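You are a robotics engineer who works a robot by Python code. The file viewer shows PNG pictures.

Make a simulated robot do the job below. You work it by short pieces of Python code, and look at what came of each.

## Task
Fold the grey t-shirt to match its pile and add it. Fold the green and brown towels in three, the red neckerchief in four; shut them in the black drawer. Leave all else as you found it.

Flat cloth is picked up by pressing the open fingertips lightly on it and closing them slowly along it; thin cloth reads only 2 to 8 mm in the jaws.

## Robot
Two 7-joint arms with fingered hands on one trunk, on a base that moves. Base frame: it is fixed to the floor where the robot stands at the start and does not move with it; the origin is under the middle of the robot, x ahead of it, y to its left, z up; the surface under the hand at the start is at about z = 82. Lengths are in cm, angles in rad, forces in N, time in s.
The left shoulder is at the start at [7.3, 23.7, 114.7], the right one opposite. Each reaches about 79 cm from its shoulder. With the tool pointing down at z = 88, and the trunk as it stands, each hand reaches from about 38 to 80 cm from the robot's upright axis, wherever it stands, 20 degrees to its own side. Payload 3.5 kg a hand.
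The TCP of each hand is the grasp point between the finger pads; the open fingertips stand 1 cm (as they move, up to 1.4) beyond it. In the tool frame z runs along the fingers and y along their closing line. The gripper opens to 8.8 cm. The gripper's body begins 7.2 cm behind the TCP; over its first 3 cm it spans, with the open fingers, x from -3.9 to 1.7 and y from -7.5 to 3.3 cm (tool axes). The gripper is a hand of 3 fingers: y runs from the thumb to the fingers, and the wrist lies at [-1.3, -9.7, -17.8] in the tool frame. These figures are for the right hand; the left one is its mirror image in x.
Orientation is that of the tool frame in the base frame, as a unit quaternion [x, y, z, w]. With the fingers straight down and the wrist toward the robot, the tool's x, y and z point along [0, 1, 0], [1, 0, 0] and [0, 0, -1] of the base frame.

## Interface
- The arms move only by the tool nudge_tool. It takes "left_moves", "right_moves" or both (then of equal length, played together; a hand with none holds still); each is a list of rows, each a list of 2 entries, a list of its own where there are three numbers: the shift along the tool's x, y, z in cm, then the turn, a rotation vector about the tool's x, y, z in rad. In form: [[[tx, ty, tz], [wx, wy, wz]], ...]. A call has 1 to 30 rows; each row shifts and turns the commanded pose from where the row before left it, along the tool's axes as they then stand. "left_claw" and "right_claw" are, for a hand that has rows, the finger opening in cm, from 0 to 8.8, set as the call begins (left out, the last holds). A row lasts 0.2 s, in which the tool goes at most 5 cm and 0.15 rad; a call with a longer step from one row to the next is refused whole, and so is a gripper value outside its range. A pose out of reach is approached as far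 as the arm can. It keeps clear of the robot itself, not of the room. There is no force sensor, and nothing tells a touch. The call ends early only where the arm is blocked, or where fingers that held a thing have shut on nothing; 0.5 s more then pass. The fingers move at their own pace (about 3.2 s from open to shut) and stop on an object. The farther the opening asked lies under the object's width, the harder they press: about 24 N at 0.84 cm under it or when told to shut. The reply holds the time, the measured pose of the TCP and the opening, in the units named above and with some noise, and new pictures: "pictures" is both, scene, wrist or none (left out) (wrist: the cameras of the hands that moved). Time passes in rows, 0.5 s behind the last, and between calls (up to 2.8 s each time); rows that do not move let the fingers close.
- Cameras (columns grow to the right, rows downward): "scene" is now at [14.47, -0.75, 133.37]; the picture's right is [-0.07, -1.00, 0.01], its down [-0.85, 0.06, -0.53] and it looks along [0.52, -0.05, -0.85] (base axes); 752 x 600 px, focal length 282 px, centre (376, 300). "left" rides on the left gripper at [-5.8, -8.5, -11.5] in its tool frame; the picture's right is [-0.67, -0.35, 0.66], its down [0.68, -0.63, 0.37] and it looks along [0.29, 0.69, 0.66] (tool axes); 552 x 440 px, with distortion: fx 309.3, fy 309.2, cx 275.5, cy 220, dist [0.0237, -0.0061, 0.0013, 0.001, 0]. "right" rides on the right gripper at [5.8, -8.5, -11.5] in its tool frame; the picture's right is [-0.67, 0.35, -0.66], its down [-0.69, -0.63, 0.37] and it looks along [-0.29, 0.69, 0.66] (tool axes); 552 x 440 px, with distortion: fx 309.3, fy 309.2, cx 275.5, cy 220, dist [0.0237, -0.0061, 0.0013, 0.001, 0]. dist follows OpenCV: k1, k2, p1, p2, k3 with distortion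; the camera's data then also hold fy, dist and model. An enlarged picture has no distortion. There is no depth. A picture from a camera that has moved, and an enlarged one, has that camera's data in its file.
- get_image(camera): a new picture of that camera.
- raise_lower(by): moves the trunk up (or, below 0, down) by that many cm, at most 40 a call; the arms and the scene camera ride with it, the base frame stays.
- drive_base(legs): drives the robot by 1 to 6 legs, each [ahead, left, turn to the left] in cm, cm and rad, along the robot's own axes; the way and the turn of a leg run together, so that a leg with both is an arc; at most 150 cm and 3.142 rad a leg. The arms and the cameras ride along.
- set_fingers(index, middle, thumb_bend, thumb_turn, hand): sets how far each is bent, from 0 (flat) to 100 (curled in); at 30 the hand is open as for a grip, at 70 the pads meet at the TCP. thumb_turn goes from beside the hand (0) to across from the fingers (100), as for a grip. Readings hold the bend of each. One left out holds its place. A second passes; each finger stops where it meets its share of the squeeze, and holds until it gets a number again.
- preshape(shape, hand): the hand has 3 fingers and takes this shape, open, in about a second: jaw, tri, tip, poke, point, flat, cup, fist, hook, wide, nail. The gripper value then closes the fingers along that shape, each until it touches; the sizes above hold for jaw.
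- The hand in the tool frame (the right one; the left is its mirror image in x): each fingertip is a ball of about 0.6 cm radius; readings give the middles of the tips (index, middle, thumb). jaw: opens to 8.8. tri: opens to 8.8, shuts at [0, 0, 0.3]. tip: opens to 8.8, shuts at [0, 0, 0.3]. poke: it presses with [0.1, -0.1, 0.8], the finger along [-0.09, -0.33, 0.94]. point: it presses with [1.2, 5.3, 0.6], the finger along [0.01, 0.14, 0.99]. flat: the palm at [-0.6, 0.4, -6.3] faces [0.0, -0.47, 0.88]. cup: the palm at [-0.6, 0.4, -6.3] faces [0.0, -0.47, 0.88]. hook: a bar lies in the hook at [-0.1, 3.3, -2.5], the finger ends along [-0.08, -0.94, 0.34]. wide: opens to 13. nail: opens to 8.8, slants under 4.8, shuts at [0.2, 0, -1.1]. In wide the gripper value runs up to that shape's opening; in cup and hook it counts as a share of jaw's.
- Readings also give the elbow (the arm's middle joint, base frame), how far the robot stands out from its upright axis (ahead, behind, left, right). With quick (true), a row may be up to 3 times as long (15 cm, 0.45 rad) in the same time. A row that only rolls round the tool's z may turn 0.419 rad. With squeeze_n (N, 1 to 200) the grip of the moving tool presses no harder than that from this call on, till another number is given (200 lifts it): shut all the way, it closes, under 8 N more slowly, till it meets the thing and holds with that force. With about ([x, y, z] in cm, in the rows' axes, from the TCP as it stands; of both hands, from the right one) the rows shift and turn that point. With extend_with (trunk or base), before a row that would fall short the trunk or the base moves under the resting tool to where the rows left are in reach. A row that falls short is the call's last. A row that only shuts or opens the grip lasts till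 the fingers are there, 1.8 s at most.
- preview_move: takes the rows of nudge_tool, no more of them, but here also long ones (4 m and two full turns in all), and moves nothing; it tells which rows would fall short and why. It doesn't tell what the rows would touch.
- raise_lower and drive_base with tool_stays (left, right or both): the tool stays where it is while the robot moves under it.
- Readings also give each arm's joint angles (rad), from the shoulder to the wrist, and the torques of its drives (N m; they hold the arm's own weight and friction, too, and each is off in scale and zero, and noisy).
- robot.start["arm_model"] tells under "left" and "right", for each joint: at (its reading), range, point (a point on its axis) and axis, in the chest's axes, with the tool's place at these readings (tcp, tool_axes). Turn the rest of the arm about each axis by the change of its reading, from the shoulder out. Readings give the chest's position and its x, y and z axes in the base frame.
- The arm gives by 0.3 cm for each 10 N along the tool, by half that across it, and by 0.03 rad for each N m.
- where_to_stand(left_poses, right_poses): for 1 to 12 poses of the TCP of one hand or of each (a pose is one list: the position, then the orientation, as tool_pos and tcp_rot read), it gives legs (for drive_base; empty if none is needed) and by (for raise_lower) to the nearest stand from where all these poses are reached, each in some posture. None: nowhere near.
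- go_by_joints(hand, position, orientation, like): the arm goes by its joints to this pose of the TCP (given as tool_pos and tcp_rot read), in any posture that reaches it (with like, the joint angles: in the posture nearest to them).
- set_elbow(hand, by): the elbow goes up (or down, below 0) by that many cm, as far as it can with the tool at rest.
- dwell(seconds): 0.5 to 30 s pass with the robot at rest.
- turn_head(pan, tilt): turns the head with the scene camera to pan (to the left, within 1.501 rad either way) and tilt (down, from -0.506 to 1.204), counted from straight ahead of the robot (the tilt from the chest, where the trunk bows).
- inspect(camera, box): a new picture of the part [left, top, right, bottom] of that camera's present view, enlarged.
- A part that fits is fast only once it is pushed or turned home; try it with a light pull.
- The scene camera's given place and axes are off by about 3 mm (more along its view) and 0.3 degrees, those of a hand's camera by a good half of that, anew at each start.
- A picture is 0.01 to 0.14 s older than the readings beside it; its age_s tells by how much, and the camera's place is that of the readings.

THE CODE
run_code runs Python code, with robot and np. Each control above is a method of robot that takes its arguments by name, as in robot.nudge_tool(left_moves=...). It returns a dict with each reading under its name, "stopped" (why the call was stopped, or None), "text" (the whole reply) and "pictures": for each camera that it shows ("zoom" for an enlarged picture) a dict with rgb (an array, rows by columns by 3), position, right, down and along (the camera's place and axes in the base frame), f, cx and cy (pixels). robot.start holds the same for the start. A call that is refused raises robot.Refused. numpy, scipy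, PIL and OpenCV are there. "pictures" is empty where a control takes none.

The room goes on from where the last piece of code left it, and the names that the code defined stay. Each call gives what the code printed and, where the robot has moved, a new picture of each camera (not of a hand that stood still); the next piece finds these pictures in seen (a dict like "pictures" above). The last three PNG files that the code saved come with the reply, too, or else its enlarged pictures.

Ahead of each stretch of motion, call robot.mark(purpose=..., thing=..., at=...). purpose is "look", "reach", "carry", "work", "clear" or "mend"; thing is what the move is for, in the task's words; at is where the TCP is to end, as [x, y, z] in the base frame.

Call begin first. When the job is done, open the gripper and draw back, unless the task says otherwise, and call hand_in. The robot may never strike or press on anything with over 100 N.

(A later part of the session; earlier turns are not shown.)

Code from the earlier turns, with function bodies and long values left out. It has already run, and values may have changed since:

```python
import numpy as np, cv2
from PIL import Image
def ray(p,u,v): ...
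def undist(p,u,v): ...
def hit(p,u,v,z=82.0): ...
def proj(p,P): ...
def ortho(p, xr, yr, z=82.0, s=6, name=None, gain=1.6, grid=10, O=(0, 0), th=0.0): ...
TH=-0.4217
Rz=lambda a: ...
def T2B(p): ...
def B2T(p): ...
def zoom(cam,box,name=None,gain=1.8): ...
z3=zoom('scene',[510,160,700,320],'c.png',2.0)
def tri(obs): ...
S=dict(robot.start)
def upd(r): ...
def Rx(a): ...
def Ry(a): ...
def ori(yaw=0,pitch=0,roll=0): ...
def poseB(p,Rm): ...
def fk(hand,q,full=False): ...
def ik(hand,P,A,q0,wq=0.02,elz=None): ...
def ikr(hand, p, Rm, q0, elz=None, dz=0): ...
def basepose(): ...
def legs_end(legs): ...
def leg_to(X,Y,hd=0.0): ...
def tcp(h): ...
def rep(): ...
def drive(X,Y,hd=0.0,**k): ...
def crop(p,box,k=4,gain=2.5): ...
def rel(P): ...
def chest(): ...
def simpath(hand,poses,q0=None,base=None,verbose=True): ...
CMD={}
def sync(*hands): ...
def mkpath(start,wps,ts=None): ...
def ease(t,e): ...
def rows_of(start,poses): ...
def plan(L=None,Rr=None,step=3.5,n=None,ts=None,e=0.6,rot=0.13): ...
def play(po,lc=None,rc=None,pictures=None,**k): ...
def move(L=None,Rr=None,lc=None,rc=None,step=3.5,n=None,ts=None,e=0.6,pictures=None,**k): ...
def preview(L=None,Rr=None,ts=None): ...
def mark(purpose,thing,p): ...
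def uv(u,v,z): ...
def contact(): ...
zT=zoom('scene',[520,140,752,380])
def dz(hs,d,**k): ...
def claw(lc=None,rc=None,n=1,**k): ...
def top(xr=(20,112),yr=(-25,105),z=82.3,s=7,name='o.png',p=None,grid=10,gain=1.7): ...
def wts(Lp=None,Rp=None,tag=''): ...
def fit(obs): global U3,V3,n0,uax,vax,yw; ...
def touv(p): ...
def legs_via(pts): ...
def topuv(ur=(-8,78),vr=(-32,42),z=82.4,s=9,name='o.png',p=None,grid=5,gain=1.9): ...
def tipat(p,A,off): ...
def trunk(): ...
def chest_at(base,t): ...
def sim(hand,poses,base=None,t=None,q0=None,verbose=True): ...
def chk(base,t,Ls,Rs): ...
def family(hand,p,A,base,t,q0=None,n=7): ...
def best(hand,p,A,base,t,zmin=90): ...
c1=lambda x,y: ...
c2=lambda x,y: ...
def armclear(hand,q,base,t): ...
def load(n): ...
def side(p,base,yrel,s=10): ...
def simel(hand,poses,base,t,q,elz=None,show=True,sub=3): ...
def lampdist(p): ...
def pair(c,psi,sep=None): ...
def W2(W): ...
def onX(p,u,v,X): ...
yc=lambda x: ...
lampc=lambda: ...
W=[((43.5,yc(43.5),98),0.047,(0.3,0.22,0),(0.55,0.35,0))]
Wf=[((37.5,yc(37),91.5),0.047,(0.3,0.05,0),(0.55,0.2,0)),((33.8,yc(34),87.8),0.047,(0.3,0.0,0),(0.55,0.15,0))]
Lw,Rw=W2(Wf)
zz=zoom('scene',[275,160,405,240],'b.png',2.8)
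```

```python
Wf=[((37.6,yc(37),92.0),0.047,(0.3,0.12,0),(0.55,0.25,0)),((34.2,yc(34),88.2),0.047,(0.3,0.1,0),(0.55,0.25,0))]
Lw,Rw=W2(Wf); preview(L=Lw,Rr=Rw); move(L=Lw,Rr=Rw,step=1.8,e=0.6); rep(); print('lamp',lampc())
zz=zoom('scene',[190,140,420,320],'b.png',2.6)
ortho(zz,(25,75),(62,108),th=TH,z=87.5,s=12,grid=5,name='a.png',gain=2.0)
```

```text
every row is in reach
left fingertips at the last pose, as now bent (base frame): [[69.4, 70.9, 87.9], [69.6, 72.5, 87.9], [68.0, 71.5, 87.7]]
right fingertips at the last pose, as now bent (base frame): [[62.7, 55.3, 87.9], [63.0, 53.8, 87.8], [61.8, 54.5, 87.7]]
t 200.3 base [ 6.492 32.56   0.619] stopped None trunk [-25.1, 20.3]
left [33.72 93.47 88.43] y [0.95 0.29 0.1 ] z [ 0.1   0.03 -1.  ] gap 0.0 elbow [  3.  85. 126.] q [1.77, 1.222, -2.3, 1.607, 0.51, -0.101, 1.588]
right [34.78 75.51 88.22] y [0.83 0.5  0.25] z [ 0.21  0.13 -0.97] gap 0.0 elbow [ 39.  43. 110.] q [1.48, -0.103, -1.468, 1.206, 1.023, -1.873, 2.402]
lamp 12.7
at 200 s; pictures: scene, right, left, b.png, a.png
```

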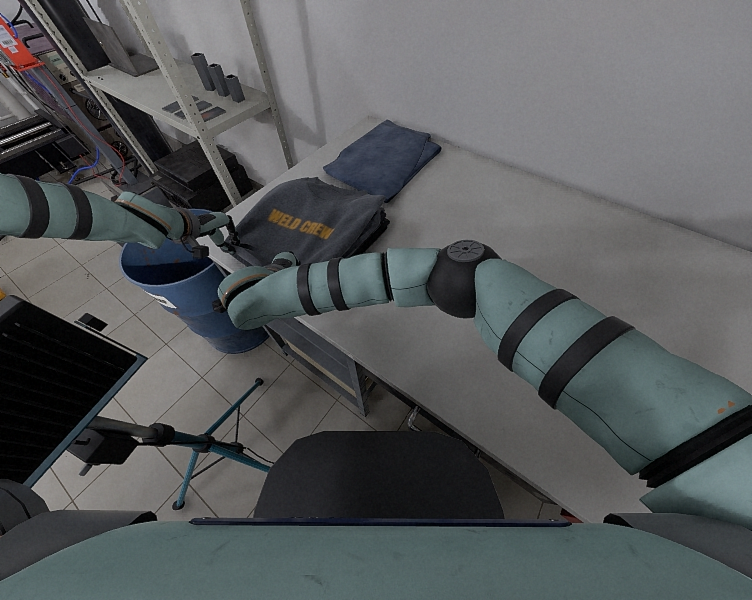

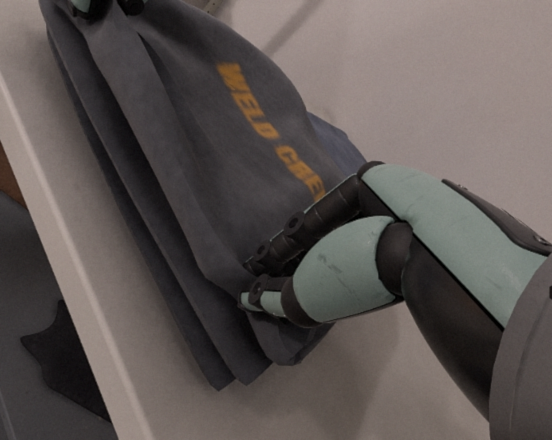

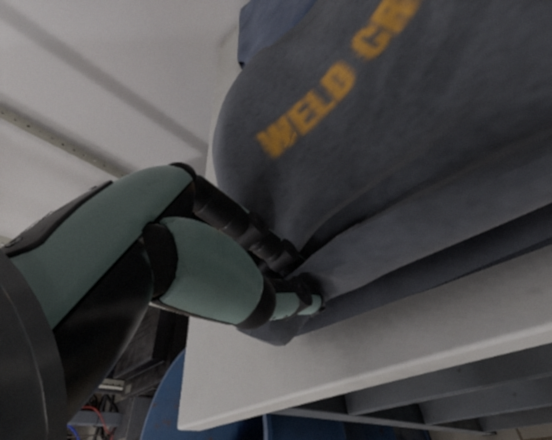

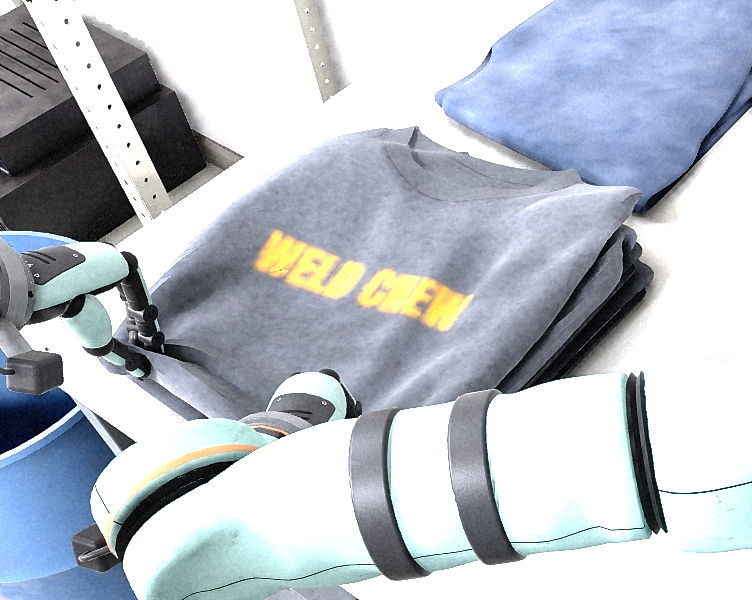

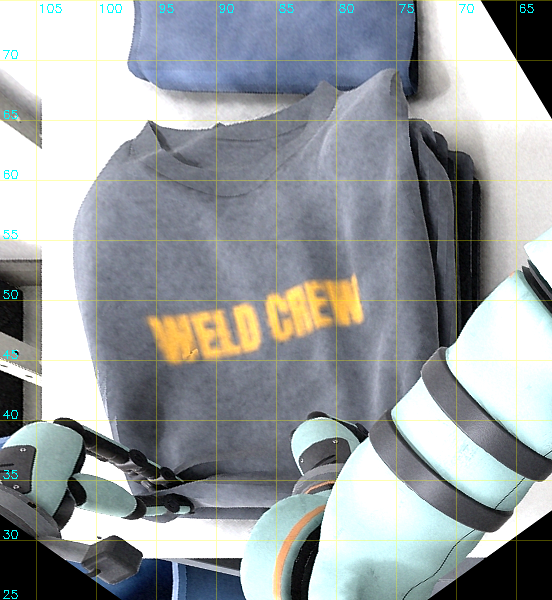

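```python
pl=seen['left'];pr=seen['right']
for o in ([(zz,256,267),(pl,273,158),(pr,218,66)],[(zz,275,232),(pl,258,137),(pr,238,62)],[(zz,372,275),(pl,353,35),(pr,295,148)]):
    print(B2T(tri(o)).round(1))
zoom('right',[120,220,360,420],'a.png',3)
```

```text
[44.9 94.3 87.5]
[47.9 95.4 88.1]
[48.9 85.5 88.4]
at 200 s; pictures: a.png
```

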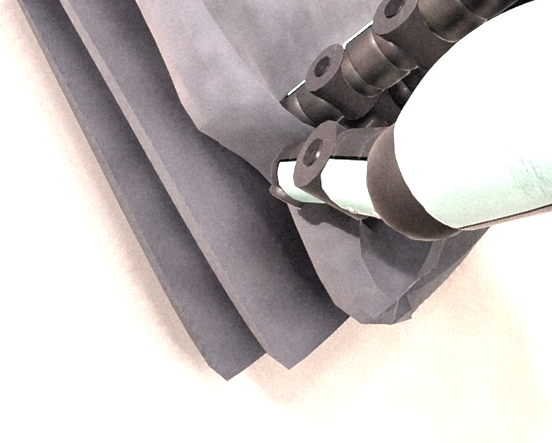

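```python
mark('clear','grey t-shirt',[48,40,105])
l0=CMD['left'][0]; r0=CMD['right'][0]
move(L=[(l0+[-0.5,-0.1,0.1],),(l0+[-1.7,-0.4,0.6],)],Rr=[(r0+[-0.5,-0.2,0.1],),(r0+[-1.7,-0.7,0.6],)],lc=3.0,rc=3.0,n=6,ts=[0,0.45,1],e=0)
print('lamp',lampc())
Lw=[(l0+[-2,-0.6,4],),([36,90,100],ori(0.35,0.05)),([42,78,106],ori(0.45,0))]
Rw=[(r0+[-2.2,-1,4],),([40,66,100],ori(0.55,0.15)),([54,42,104],ori(0.6,0.1))]
preview(L=Lw,Rr=Rw,ts=[0,0.2,0.55,1]); simel('left',[CMD['left']]+[(w[0],w[1] if len(w)>1 else CMD['left'][1]) for w in Lw],basepose(),trunk(),S['left_joint angles'])
zoom('right',[120,200,360,420],'a.png',3);zoom('left',[180,180,420,400],'b.png',3)
```

```text
lamp 11.7
every row is in reach
left fingertips at the last pose, as now bent (base frame): [[72.4, 53.6, 105.7], [72.0, 55.1, 105.7], [68.7, 54.0, 105.8]]
right fingertips at the last pose, as now bent (base frame): [[68.5, 17.1, 103.8], [68.8, 15.6, 103.8], [64.4, 15.8, 103.5]]
l [32. 93. 89.] q [ 1.75  1.27 -2.3   1.64  0.49 -0.1   1.57] err 0.0 0.0 marg 0.27 elbow [  1.  85. 126.] lamp 11
l [32. 93. 92.] q [ 1.93  1.27 -2.45  1.69  0.54 -0.07  1.58] err 0.0 0.0 marg 0.11 elbow [  1.  84. 129.] lamp 13
l [ 36  90 100] q [ 2.18  1.19 -2.48  1.72  1.69 -0.28  0.74] err 0.0 0.0 marg 0.08 elbow [  3.  81. 134.] lamp 21
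l [ 42  78 106] q [ 2.41  0.92 -2.44  1.83  1.69 -0.53  1.33] err 0.0 0.0 marg 0.13 elbow [  9.  75. 140.] lamp 31
at 202 s; pictures: scene, right, left, a.png, b.png
```

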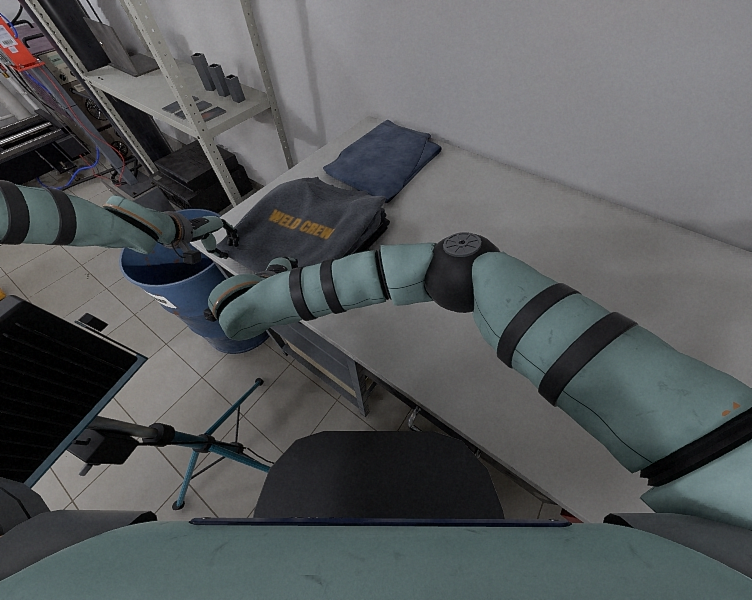

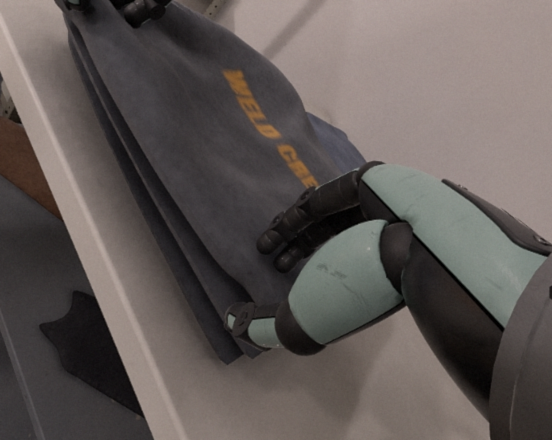

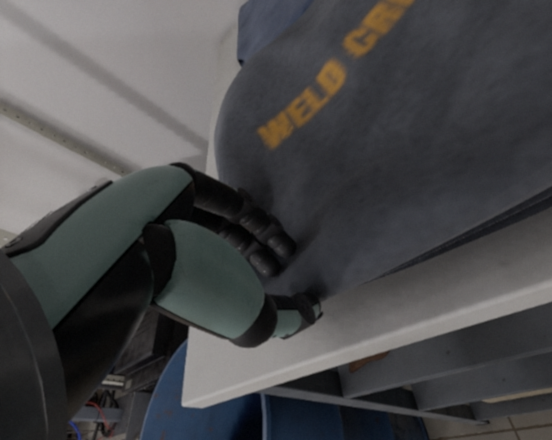

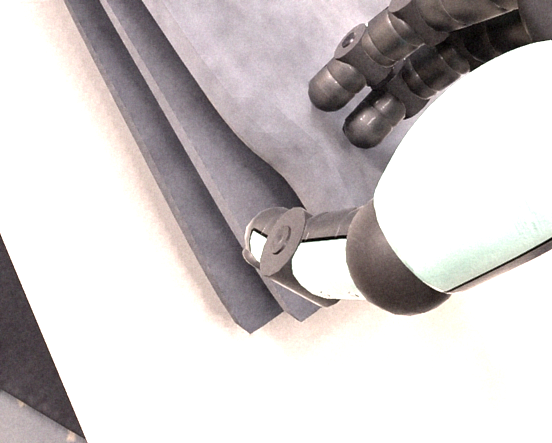

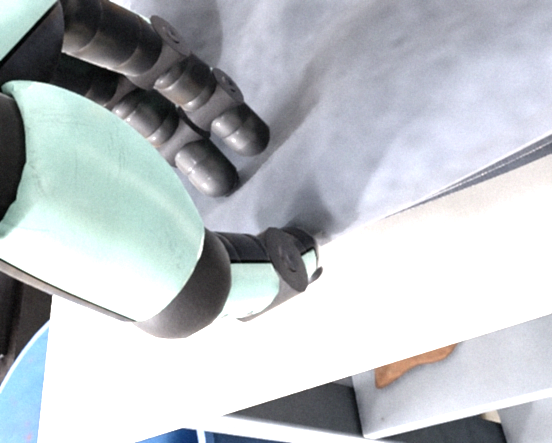

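```python
move(L=Lw,Rr=Rw,ts=[0,0.2,0.55,1],step=4); rep(); print('lamp',lampc())
zz=zoom('scene',[200,150,420,326],'b.png',2.4)
ortho(zz,(25,75),(62,108),th=TH,z=88,s=12,grid=5,name='a.png',gain=2.0)
```

```text
t 207.0 base [ 6.492 32.56   0.619] stopped None trunk [-25.1, 20.3]
left [ 41.98  77.9  106.03] y [0.9  0.43 0.  ] z [-0.    0.01 -1.  ] gap 3.01 elbow [  7.  80. 136.] q [2.225, 1.077, -2.117, 1.866, 1.625, -0.822, 1.389]
right [ 54.03  41.99 103.96] y [0.82 0.56 0.11] z [ 0.09  0.06 -0.99] gap 3.16 elbow [ 53.   7. 121.] q [1.283, 1.368, -1.009, 2.428, 1.454, -1.717, 1.963]
lamp 27.3
at 207 s; pictures: scene, right, left, b.png, a.png
```

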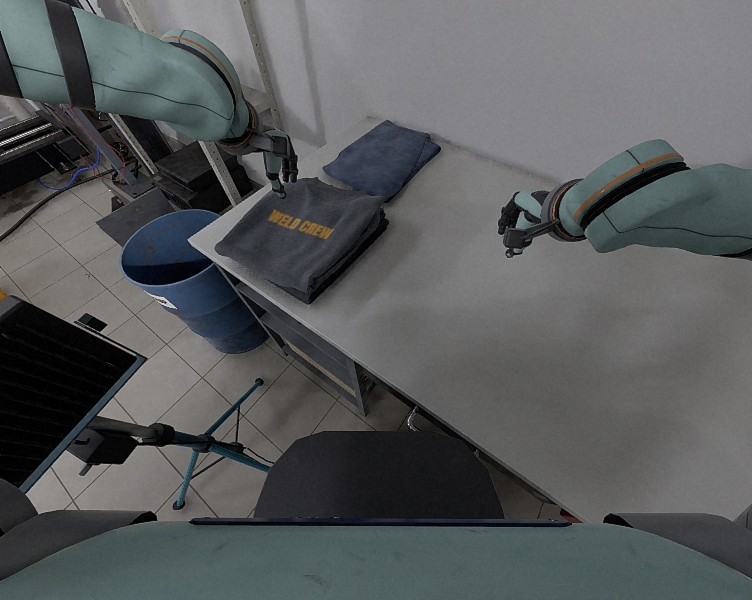

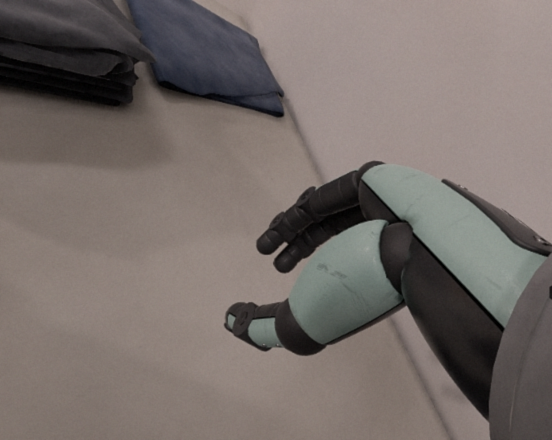

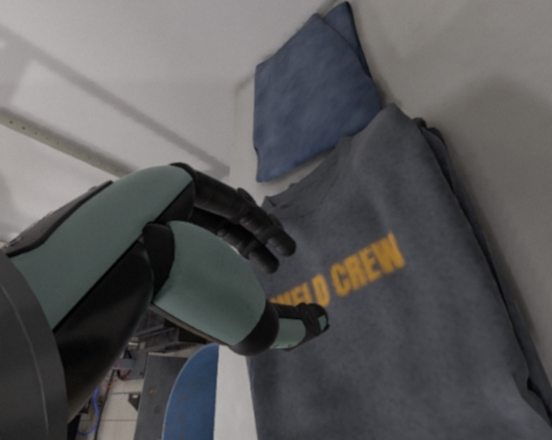

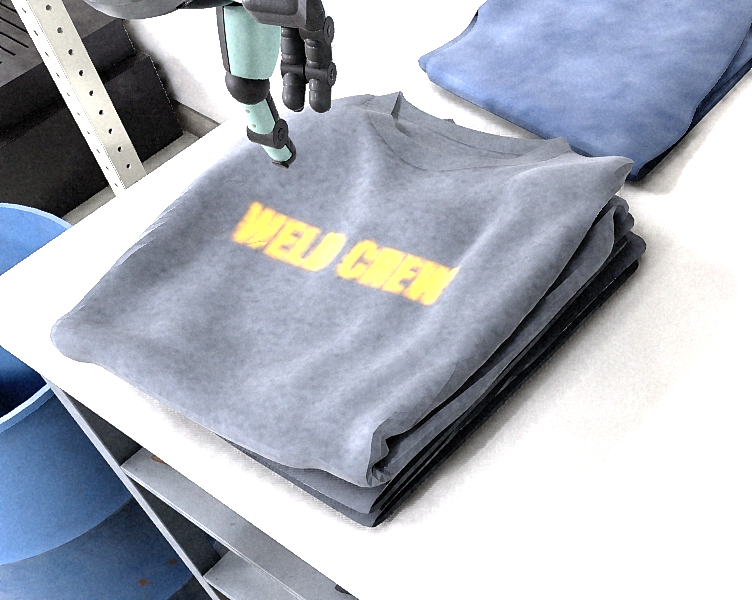

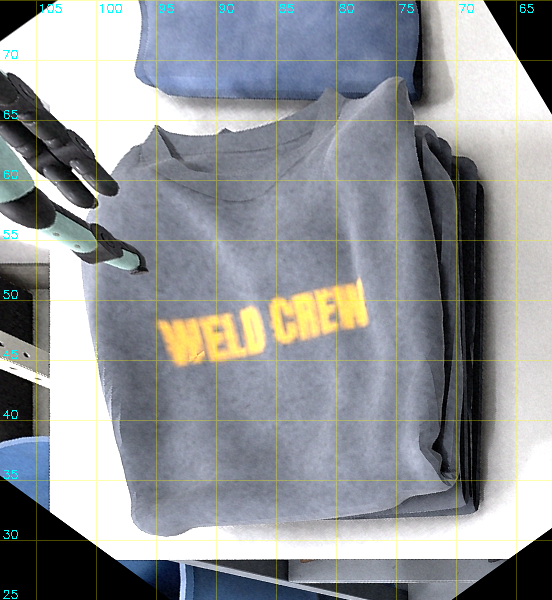

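```python
pl=seen['left'];pr=seen['right']
zl=zoom('left',[220,60,552,440]); zr=zoom('right',[0,0,200,160],'c.png',3)
for nm,o in dict(shR=[(zz,632,160),(pl,393,103)],neckR=[(zz,565,137),(pl,345,137)],neckL=[(zz,401,92),(pl,266,196)],Wend=[(zz,458,270),(pl,392,232)],shR2=[(zz,632,160),(pr,155,61)]).items(): print(nm,B2T(tri(o)).round(1))
a=ortho(pl,(25,75),(62,108),th=TH,z=88.3,s=12,grid=5,gain=2.0); b=ortho(zz,(25,75),(62,108),th=TH,z=88.3,s=12,grid=5,gain=2.0)
poly=np.array([(32.7,98),(64.3,99.7),(66.5,91.7),(67.3,77.2),(66,72.5),(33.7,70.8)])
for im in(a,b): cv2.polylines(im,[np.stack([(108-poly[:,1])*12,(75-poly[:,0])*12],1).astype(np.int32)],True,(255,0,0),1)
Image.fromarray(np.hstack([a,b])).save('a.png')
```

```text
shR [68.4 74.6 87.9]
neckR [70.3 82.7 85.2]
neckL [ 69.6 100.8  82.6]
Wend [52.  78.5 87.2]
shR2 [66.9 73.5 89.5]
at 207 s; pictures: c.png, a.png
```

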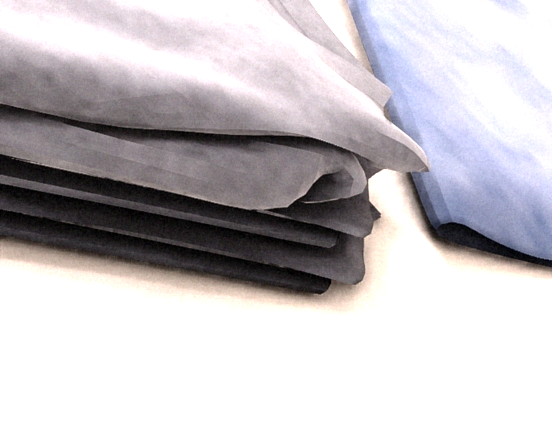

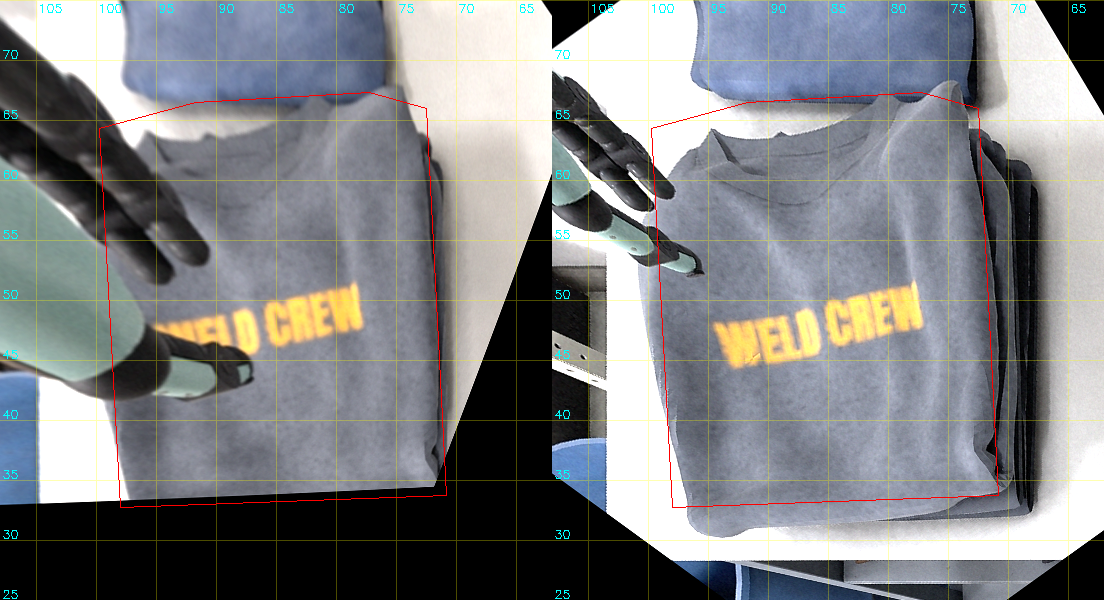

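```python
def fam2(hand,p,A,base,t):
    f=[x for x in family(hand,p,A,base,t,n=8) if x[1]<0.3]
    return [(float(round(x[2],1)),tuple(x[3].round(0).astype(int).tolist())) for x in f]
for base in [(0,15,-0.45),(-3,12,-0.5),(3,18,-0.65),(-5,10,-0.6)]:
  for t in (3,):
    print(base,t)
    print('  R',fam2('right',[33.8,-19.5,83],ori(-1.2),base,t))
    print('  L',fam2('left',[57.5,-20,83],ori(-1.3),base,t))
ortho(zT,(25,112),(-50,-5),th=TH,z=82.4,s=9,grid=5,name='a.png',gain=2.0)
ortho(z3,(55,112),(-50,-5),th=TH,z=84,s=12,grid=5,name='b.png',gain=2.0)
```

```text
(0, 15, -0.45) 3
  R [(0.4, (3, -17, 90)), (0.3, (5, -25, 94)), (0.2, (7, -29, 99)), (0.1, (9, -32, 104)), (0.1, (12, -32, 109)), (0.0, (14, -32, 112)), (0.0, (14, -32, 112)), (0.0, (14, -32, 112))]
  L []
(-3, 12, -0.5) 3
  R [(0.2, (3, -10, 90)), (0.3, (5, -24, 94)), (0.3, (7, -29, 99)), (0.1, (9, -31, 104)), (0.1, (11, -32, 109)), (0.0, (14, -31, 114)), (0.0, (16, -30, 118)), (0.0, (16, -30, 118))]
  L []
(3, 18, -0.65) 3
  R [(0.5, (3, -11, 90)), (0.5, (3, -21, 94)), (0.5, (4, -25, 99)), (0.4, (6, -28, 104)), (0.3, (8, -29, 109)), (0.2, (11, -29, 114)), (0.1, (14, -27, 119)), (0.1, (17, -23, 124))]
  L [(0.4, (39, 12, 104)), (0.4, (39, 12, 104)), (0.3, (39, 12, 104)), (0.3, (39, 12, 104)), (0.6, (44, 15, 108)), (0.3, (44, 12, 113)), (0.0, (43, 12, 114)), (0.0, (43, 12, 114))]
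(-5, 10, -0.6) 3
  R [(0.1, (2, -11, 92)), (0.5, (3, -21, 94)), (0.4, (5, -27, 99)), (0.3, (7, -29, 103)), (0.2, (9, -30, 108)), (0.2, (12, -30, 113)), (0.1, (14, -27, 119)), (0.1, (16, -22, 124))]
  L [(0.4, (35, 8, 107)), (0.4, (35, 8, 107)), (0.4, (35, 8, 107)), (0.4, (35, 8, 107)), (0.4, (37, 10, 108)), (0.0, (36, 7, 111)), (0.0, (37, 9, 111)), (0.0, (37, 9, 111))]
at 207 s; pictures: a.png, b.png
```

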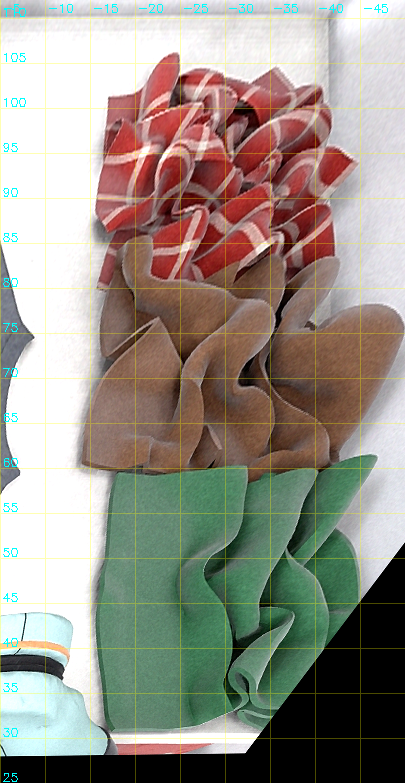

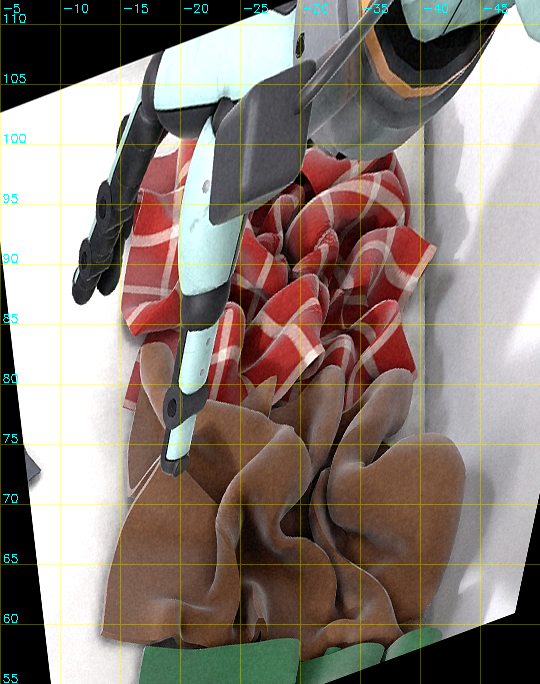

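```python
def asif(base,p,A):
    """pose that, riding from the present stand to base, ends as (p,A)"""
    bx,by,bh=basepose(); D=Rz(bh-base[2]); return D@(np.array(p,float)-[base[0],base[1],0])+[bx,by,0], D@A
G=(3,15,-0.65)
mark('reach','green towel',[33.8,-19.5,86])
Lw=[asif(G,[56,-12,100],ori(-1.1))]; Rw=[asif(G,[33,-17,98],ori(-1.0))]
print(Lw[0][0],Rw[0][0]); preview(L=Lw,Rr=Rw)
move(L=Lw,Rr=Rw,lc=4.0,rc=4.0,step=4); rep()
for h in('left','right'):
    bx,by,bh=basepose(); e=Rz(G[2]-bh)@(B2T(S[h+'_elbow'])-[bx,by,0])+[G[0],G[1],0]; print(h,'elbow there',e.round(0))
```

```text
[ 48.03768134  75.12631548 100.        ] [45.96824393 51.68026189 98.        ]
every row is in reach
left fingertips at the last pose, as now bent (base frame): [[76.5, 47.9, 99.6], [76.9, 49.4, 99.6], [72.4, 49.5, 99.7]]
right fingertips at the last pose, as now bent (base frame): [[65.3, 28.5, 97.7], [65.1, 27.0, 97.7], [61.0, 28.7, 97.8]]
t 209.0 base [ 6.492 32.56   0.619] stopped None trunk [-25.1, 20.3]
left [48.01 75.23 99.94] y [ 0.99  0.16 -0.01] z [-0.01 -0.   -1.  ] gap 3.91 elbow [ 13.  80. 131.] q [2.002, 0.892, -2.005, 1.639, 1.641, -0.635, 1.012]
right [46.04 51.8  97.96] y [0.96 0.27 0.01] z [ 0.  0. -1.] gap 3.97 elbow [ 55.  26. 120.] q [1.578, 0.78, -1.388, 2.185, 1.731, -2.196, 2.841]
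left elbow there [ 50.  23. 131.]
right elbow there [ 11. -33. 120.]
at 209 s; pictures: scene, right, left
```

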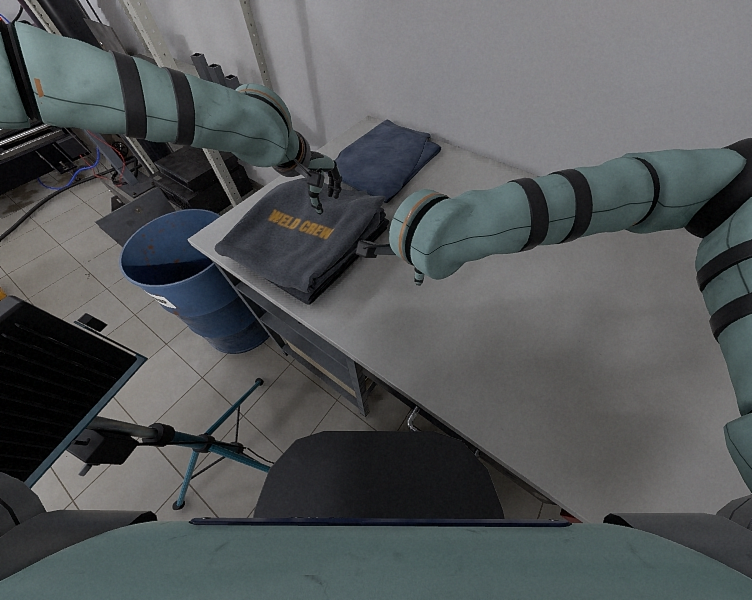

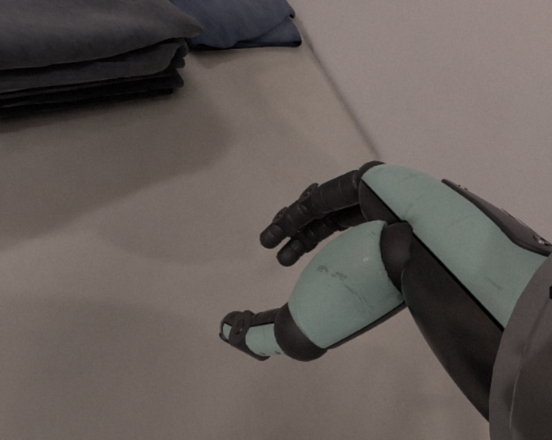

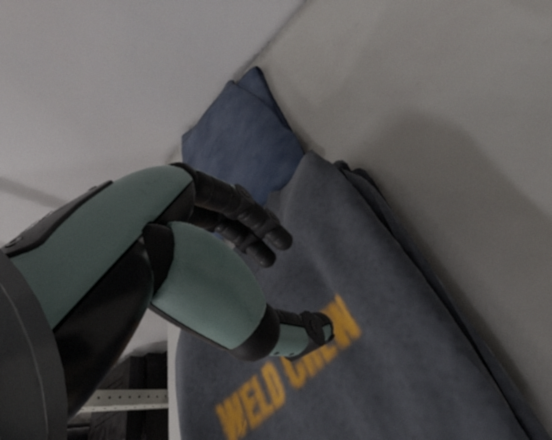

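```python
upd(robot.set_elbow(hand='right',by=-14)); sync()
bx,by,bh=basepose(); e=Rz(G[2]-bh)@(B2T(S['right_elbow'])-[bx,by,0])+[G[0],G[1],0]; print('elbow there',e.round(0),S['right_joint angles'])
if e[1]>-32:
    r=drive(3,15.5,-0.65); sync(); rep()
    pt=top(xr=(25,112),yr=(-48,5),s=9,grid=5)
```

```text
elbow there [ 10. -32. 110.] [1.241, 0.654, -1.031, 2.173, 1.93, -2.756, 3.007]
t 213.7 base [ 2.781 15.814 -0.664] stopped None trunk [-25.1, 20.4]
left [ 55.28 -11.62  99.94] y [ 0.44 -0.9  -0.01] z [-0.    0.01 -1.  ] gap 3.91 elbow [ 49.  23. 131.] q [2.014, 0.888, -2.023, 1.639, 1.646, -0.621, 1.011]
right [ 32.22 -16.49  97.93] y [ 0.53 -0.85  0.  ] z [ 0.  0. -1.] gap 3.97 elbow [  9. -31. 110.] q [1.243, 0.656, -1.035, 2.176, 1.929, -2.754, 3.007]
at 214 s; pictures: scene, right, left, o.png
```

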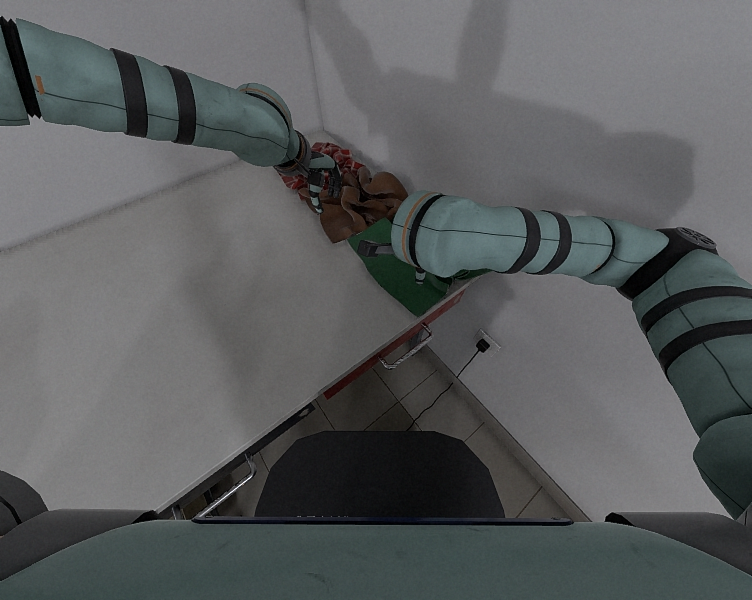

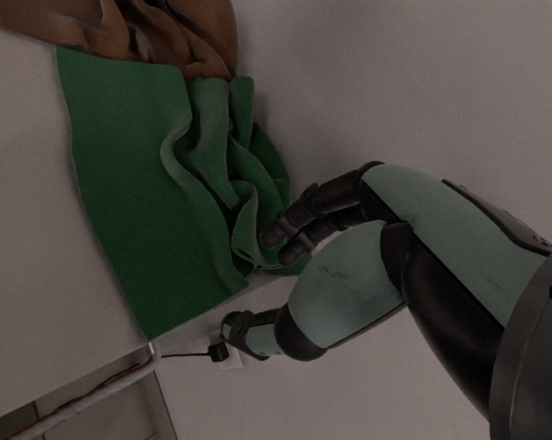

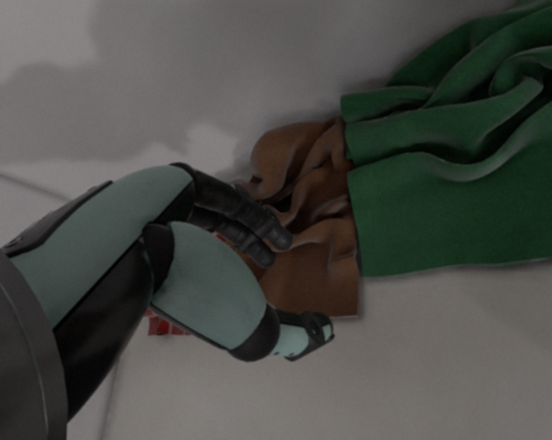

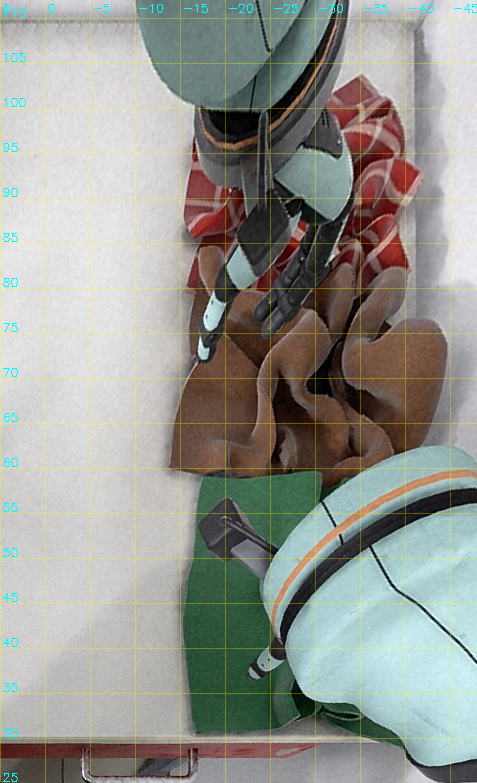

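```python
ps,pl,pr=seen['scene'],seen['left'],seen['right']
print('far',B2T(tri([(pr,56,46),(pl,362,277),(ps,347,238)])).round(1),'near',B2T(tri([(pr,149,339),(ps,417,316)])).round(1))
for z in(82.4,): print(B2T(hit(pr,56,46,z)).round(1),B2T(hit(pl,362,277,z)).round(1),B2T(hit(pr,149,339,z)).round(1),B2T(hit(ps,417,316,z)).round(1))
a=ortho(pr,(27,65),(-45,-10),th=TH,z=82.4,s=12,grid=5,gain=2.3); b=ortho(pl,(27,65),(-45,-10),th=TH,z=82.4,s=12,grid=5,gain=2.3)
Image.fromarray(np.hstack([a,b])).save('a.png')
gL=np.array([56.3,-20.3,82.8]); gR=np.array([33.3,-19.9,82.8]); AL=ori(-1.45); AR=ori(-1.25)
preview(L=[(gL+[0,0,3],AL),(gL,)],Rr=[(gR+[0,0,8],ori(-1.05)),(gR+[0,0,3],AR),(gR,)])
```

```text
far [ 59.2 -17.2  82.7] near [ 30.9 -16.9  81.9]
[ 59.5 -17.2  82.4] [ 59.4 -17.   82.4] [ 31.  -16.6  82.4] [ 30.7 -16.7  82.4]
every row is in reach
left fingertips at the last pose, as now bent (base frame): [[41.7, -43.9, 82.5], [43.2, -44.4, 82.5], [43.7, -39.1, 82.6]]
right fingertips at the last pose, as now bent (base frame): [[22.4, -34.5, 82.5], [20.9, -34.3, 82.5], [22.4, -29.1, 82.6]]
at 214 s; pictures: scene, a.png
```

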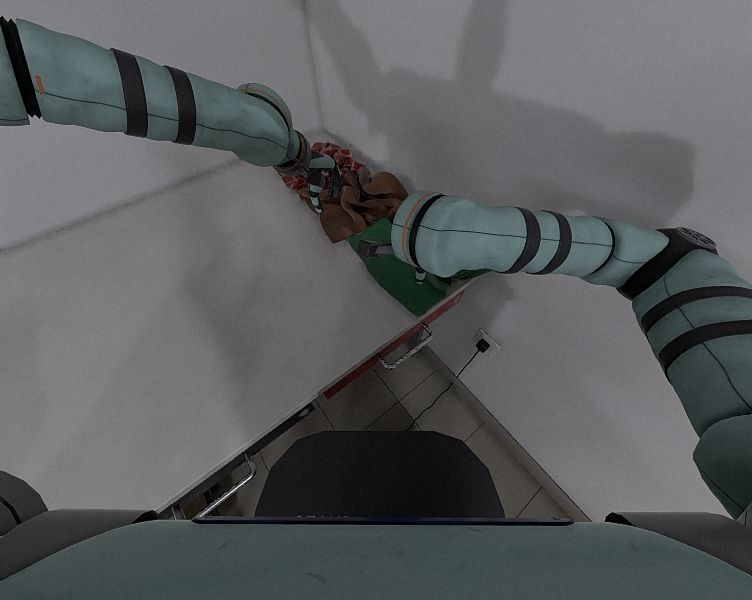

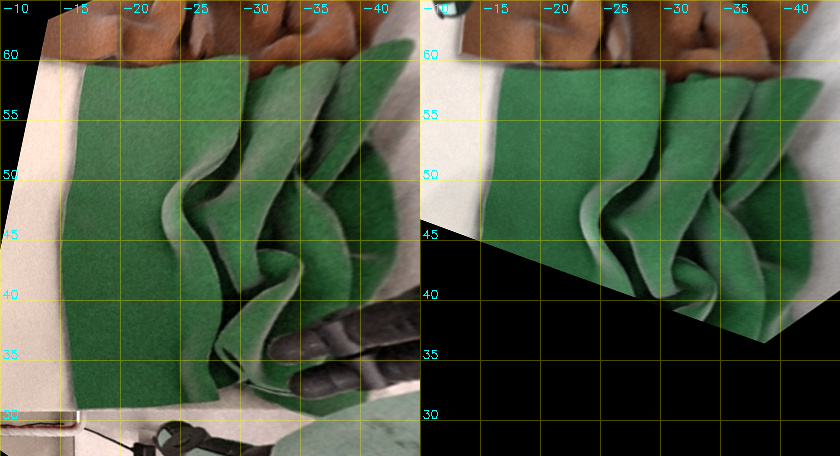

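```python
gL=np.array([56.6,-20.1,82.8]); gR=np.array([33.9,-19.4,82.8])
move(L=[(gL+[0,1.5,8],ori(-1.3)),(gL+[0,0,2.5],AL),(gL,)],Rr=[(gR+[0,0.3,8],ori(-1.05)),(gR+[0,0,2.5],AR),(gR,)],ts=[0,0.45,0.78,1],step=3,e=0.8); contact(); rep()
def pressed(hs='lr',lo=0.22,hi=0.75):
    d=[tcp(h)[0][2]-CMD[h][0][2] for h in('left','right') if h[0] in hs]; return min(d)>lo and max(d)<hi
if pressed():
    mark('work','green towel',gR); claw(0,0); contact()
    zoom('right',[150,160,350,380],'a.png',2.5); zoom('left',[200,170,400,390],'b.png',2.5)
```

```text
left dz [-0.04 -0.09  0.39] z 83.19 gap 3.97 tips [[-0.49, 2.68, 0.3], [0.99, 2.45, 0.27], [0.02, -2.71, 0.14]] tq [13.95, 2.41, 2.66, -1.12, -0.13, -0.45, -0.05]
right dz [-0.06 -0.05  0.38] z 83.18 gap 4.03 tips [[0.45, 2.57, 0.32], [-1.02, 2.58, 0.31], [-0.04, -2.55, 0.27]] tq [10.35, 1.37, 3.81, 1.21, 0.82, 0.75, -0.09]
t 216.4 base [ 2.79  15.818 -0.664] stopped None trunk [-25.1, 20.4]
left [ 56.56 -20.19  83.19] y [ 0.12 -0.99  0.01] z [-0.   -0.01 -1.  ] gap 3.97 elbow [ 47.  15. 112.] q [1.438, 0.44, -1.593, 0.819, 1.993, -0.62, -0.087]
right [ 33.84 -19.45  83.18] y [ 0.32 -0.95  0.  ] z [ 0.01 -0.   -1.  ] gap 4.03 elbow [  6. -27. 100.] q [0.913, 0.499, -1.08, 1.84, 1.208, -2.396, 2.709]
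left dz [-0.06  0.02  0.44] z 83.24 gap 0.0 tips [[-0.49, 0.27, 0.41], [1.12, 0.24, 0.31], [0.16, -0.96, 0.28]] tq [13.54, 2.09, 2.9, -1.61, -0.05, -0.3, -0.15]
right dz [-0.08 -0.02  0.42] z 83.22 gap 0.0 tips [[0.53, 0.26, 0.43], [-0.89, 0.33, 0.35], [0.08, -1.17, 0.33]] tq [10.45, 1.28, 3.75, 0.77, 0.46, 0.55, -0.07]
at 219 s; pictures: scene, right, left, a.png, b.png
```

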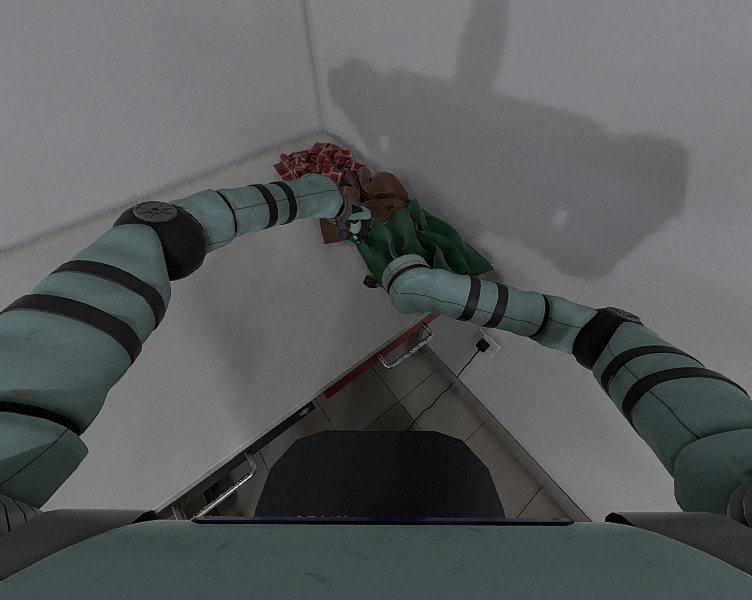

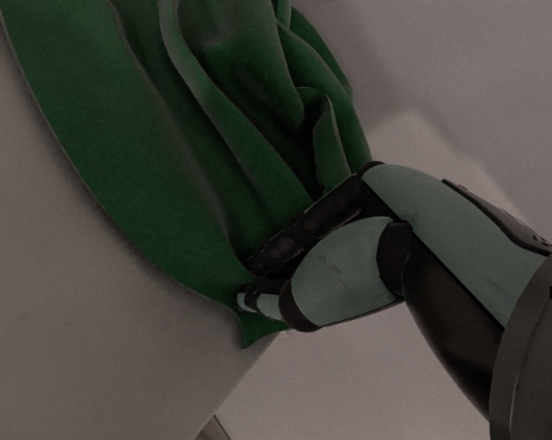

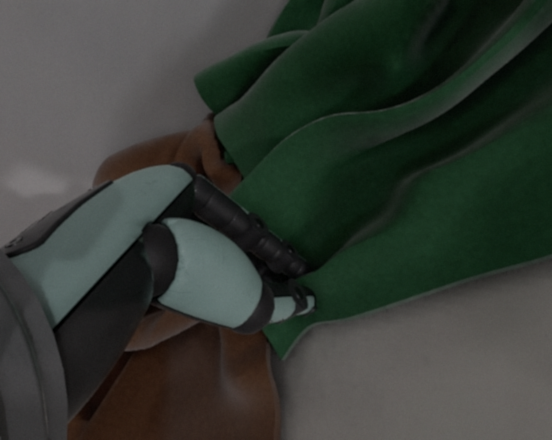

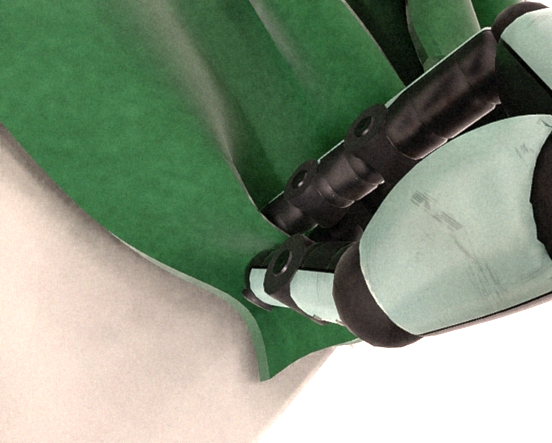

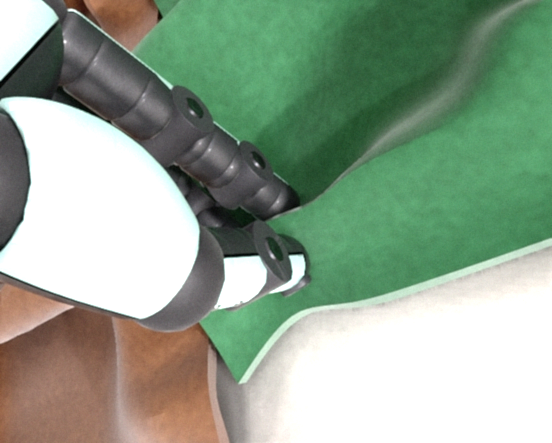

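```python
SEP=np.linalg.norm(CMD['left'][0]-CMD['right'][0]); print(SEP)
W=[((45.3,-19,89),-1.55,(-1.42,0.05,0),(-1.2,0.05,0)),((47,-10,102),-1.3,(-1.2,0.3,0),(-0.9,0.3,0))]
Lw,Rw=W2(W); preview(L=Lw,Rr=Rw)
mark('carry','green towel',[60,34,135])
move(L=Lw,Rr=Rw,step=2.8); rep()
pa=robot.get_image(camera='scene')['pictures']['scene']; Image.fromarray(pa['rgb']).save('a.png')
```

```text
22.710790386950432
every row is in reach
left fingertips at the last pose, as now bent (base frame): [[49.4, -30.4, 101.7], [51.0, -30.4, 101.8], [50.0, -29.2, 101.5]]
right fingertips at the last pose, as now bent (base frame): [[28.0, -26.9, 101.7], [26.7, -27.3, 101.8], [27.3, -25.7, 101.4]]
t 222.3 base [ 2.79  15.818 -0.664] stopped None trunk [-25.1, 20.4]
left [ 57.95  -6.9  102.09] y [ 0.35 -0.89  0.3 ] z [ 0.11 -0.28 -0.95] gap 0.0 elbow [ 51.  34. 126.] q [1.737, 1.234, -1.737, 1.892, 1.002, -0.503, 1.187]
right [ 36.07 -13.02 102.07] y [ 0.59 -0.75  0.3 ] z [ 0.18 -0.23 -0.95] gap 0.0 elbow [ 15. -26. 127.] q [1.908, 0.6, -1.635, 2.175, 1.67, -2.196, 3.023]
at 222 s; pictures: scene, right, left, a.png
```

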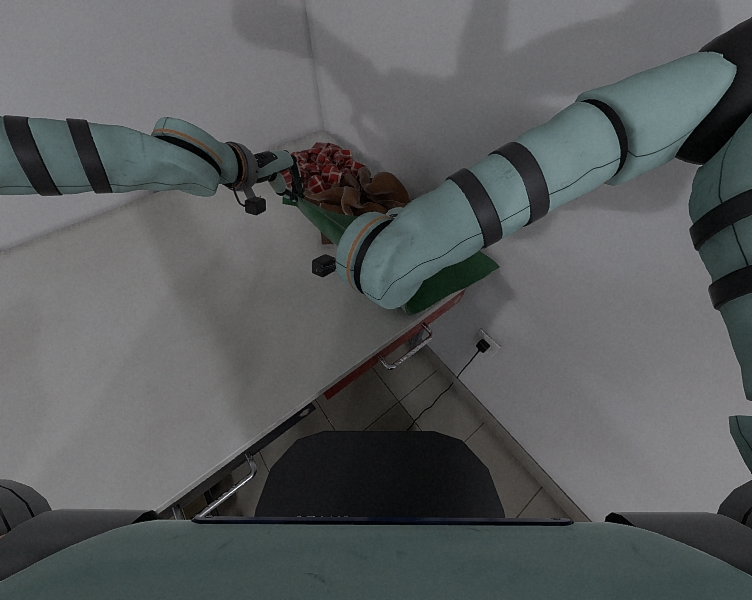

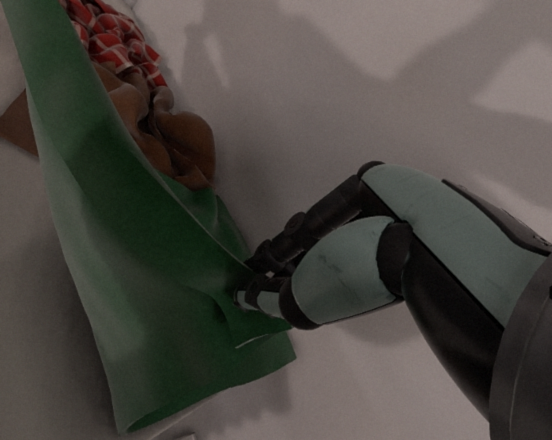

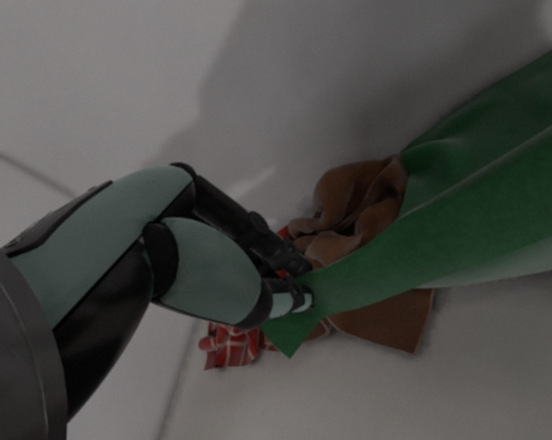

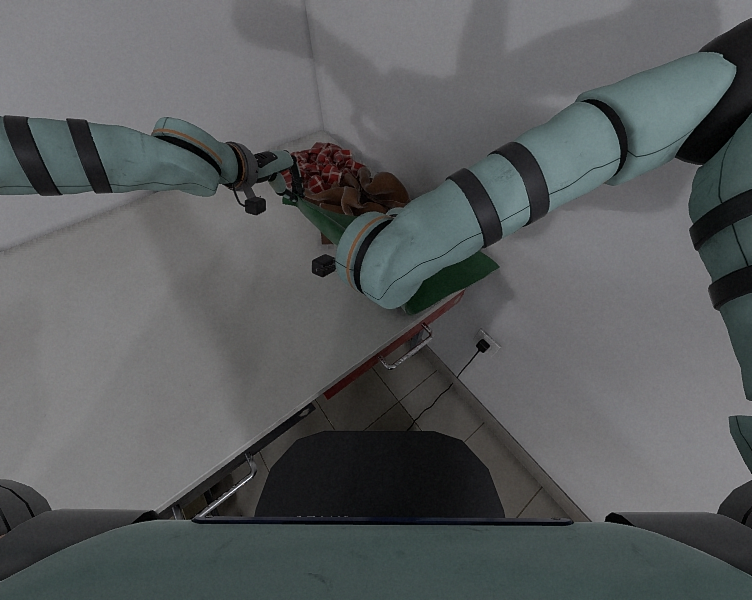

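```python
GF=(-4,27,0.1)
bx,by,bh=basepose()
for h in('left','right'):
    f=lambda p:(Rz(GF[2]-bh)@(np.array(p)-[bx,by,0])+[GF[0],GF[1],0]).round(0)
    print(h,'tcp there',f(CMD[h][0]),'elbow there',f(B2T(S[h+'_elbow'])))
r=drive(*GF); sync(); rep(); print('lamp',lampc())
```

```text
left tcp there [ 52.  49. 102.] elbow there [ 18.  74. 126.]
right tcp there [ 40.  29. 102.] elbow there [ 34.   5. 127.]
t 225.9 base [-4.207 27.212  0.104] stopped None trunk [-25.1, 20.3]
left [ 51.73  48.48 102.06] y [ 0.86 -0.41  0.3 ] z [ 0.27 -0.13 -0.95] gap 0.0 elbow [ 19.  74. 126.] q [1.737, 1.234, -1.737, 1.892, 1.002, -0.501, 1.185]
right [ 40.03  28.94 102.05] y [ 0.94 -0.14  0.3 ] z [ 0.3  -0.04 -0.95] gap 0.0 elbow [ 34.   5. 127.] q [1.909, 0.6, -1.637, 2.178, 1.672, -2.196, 3.028]
lamp 28.6
at 226 s; pictures: scene, right, left
```

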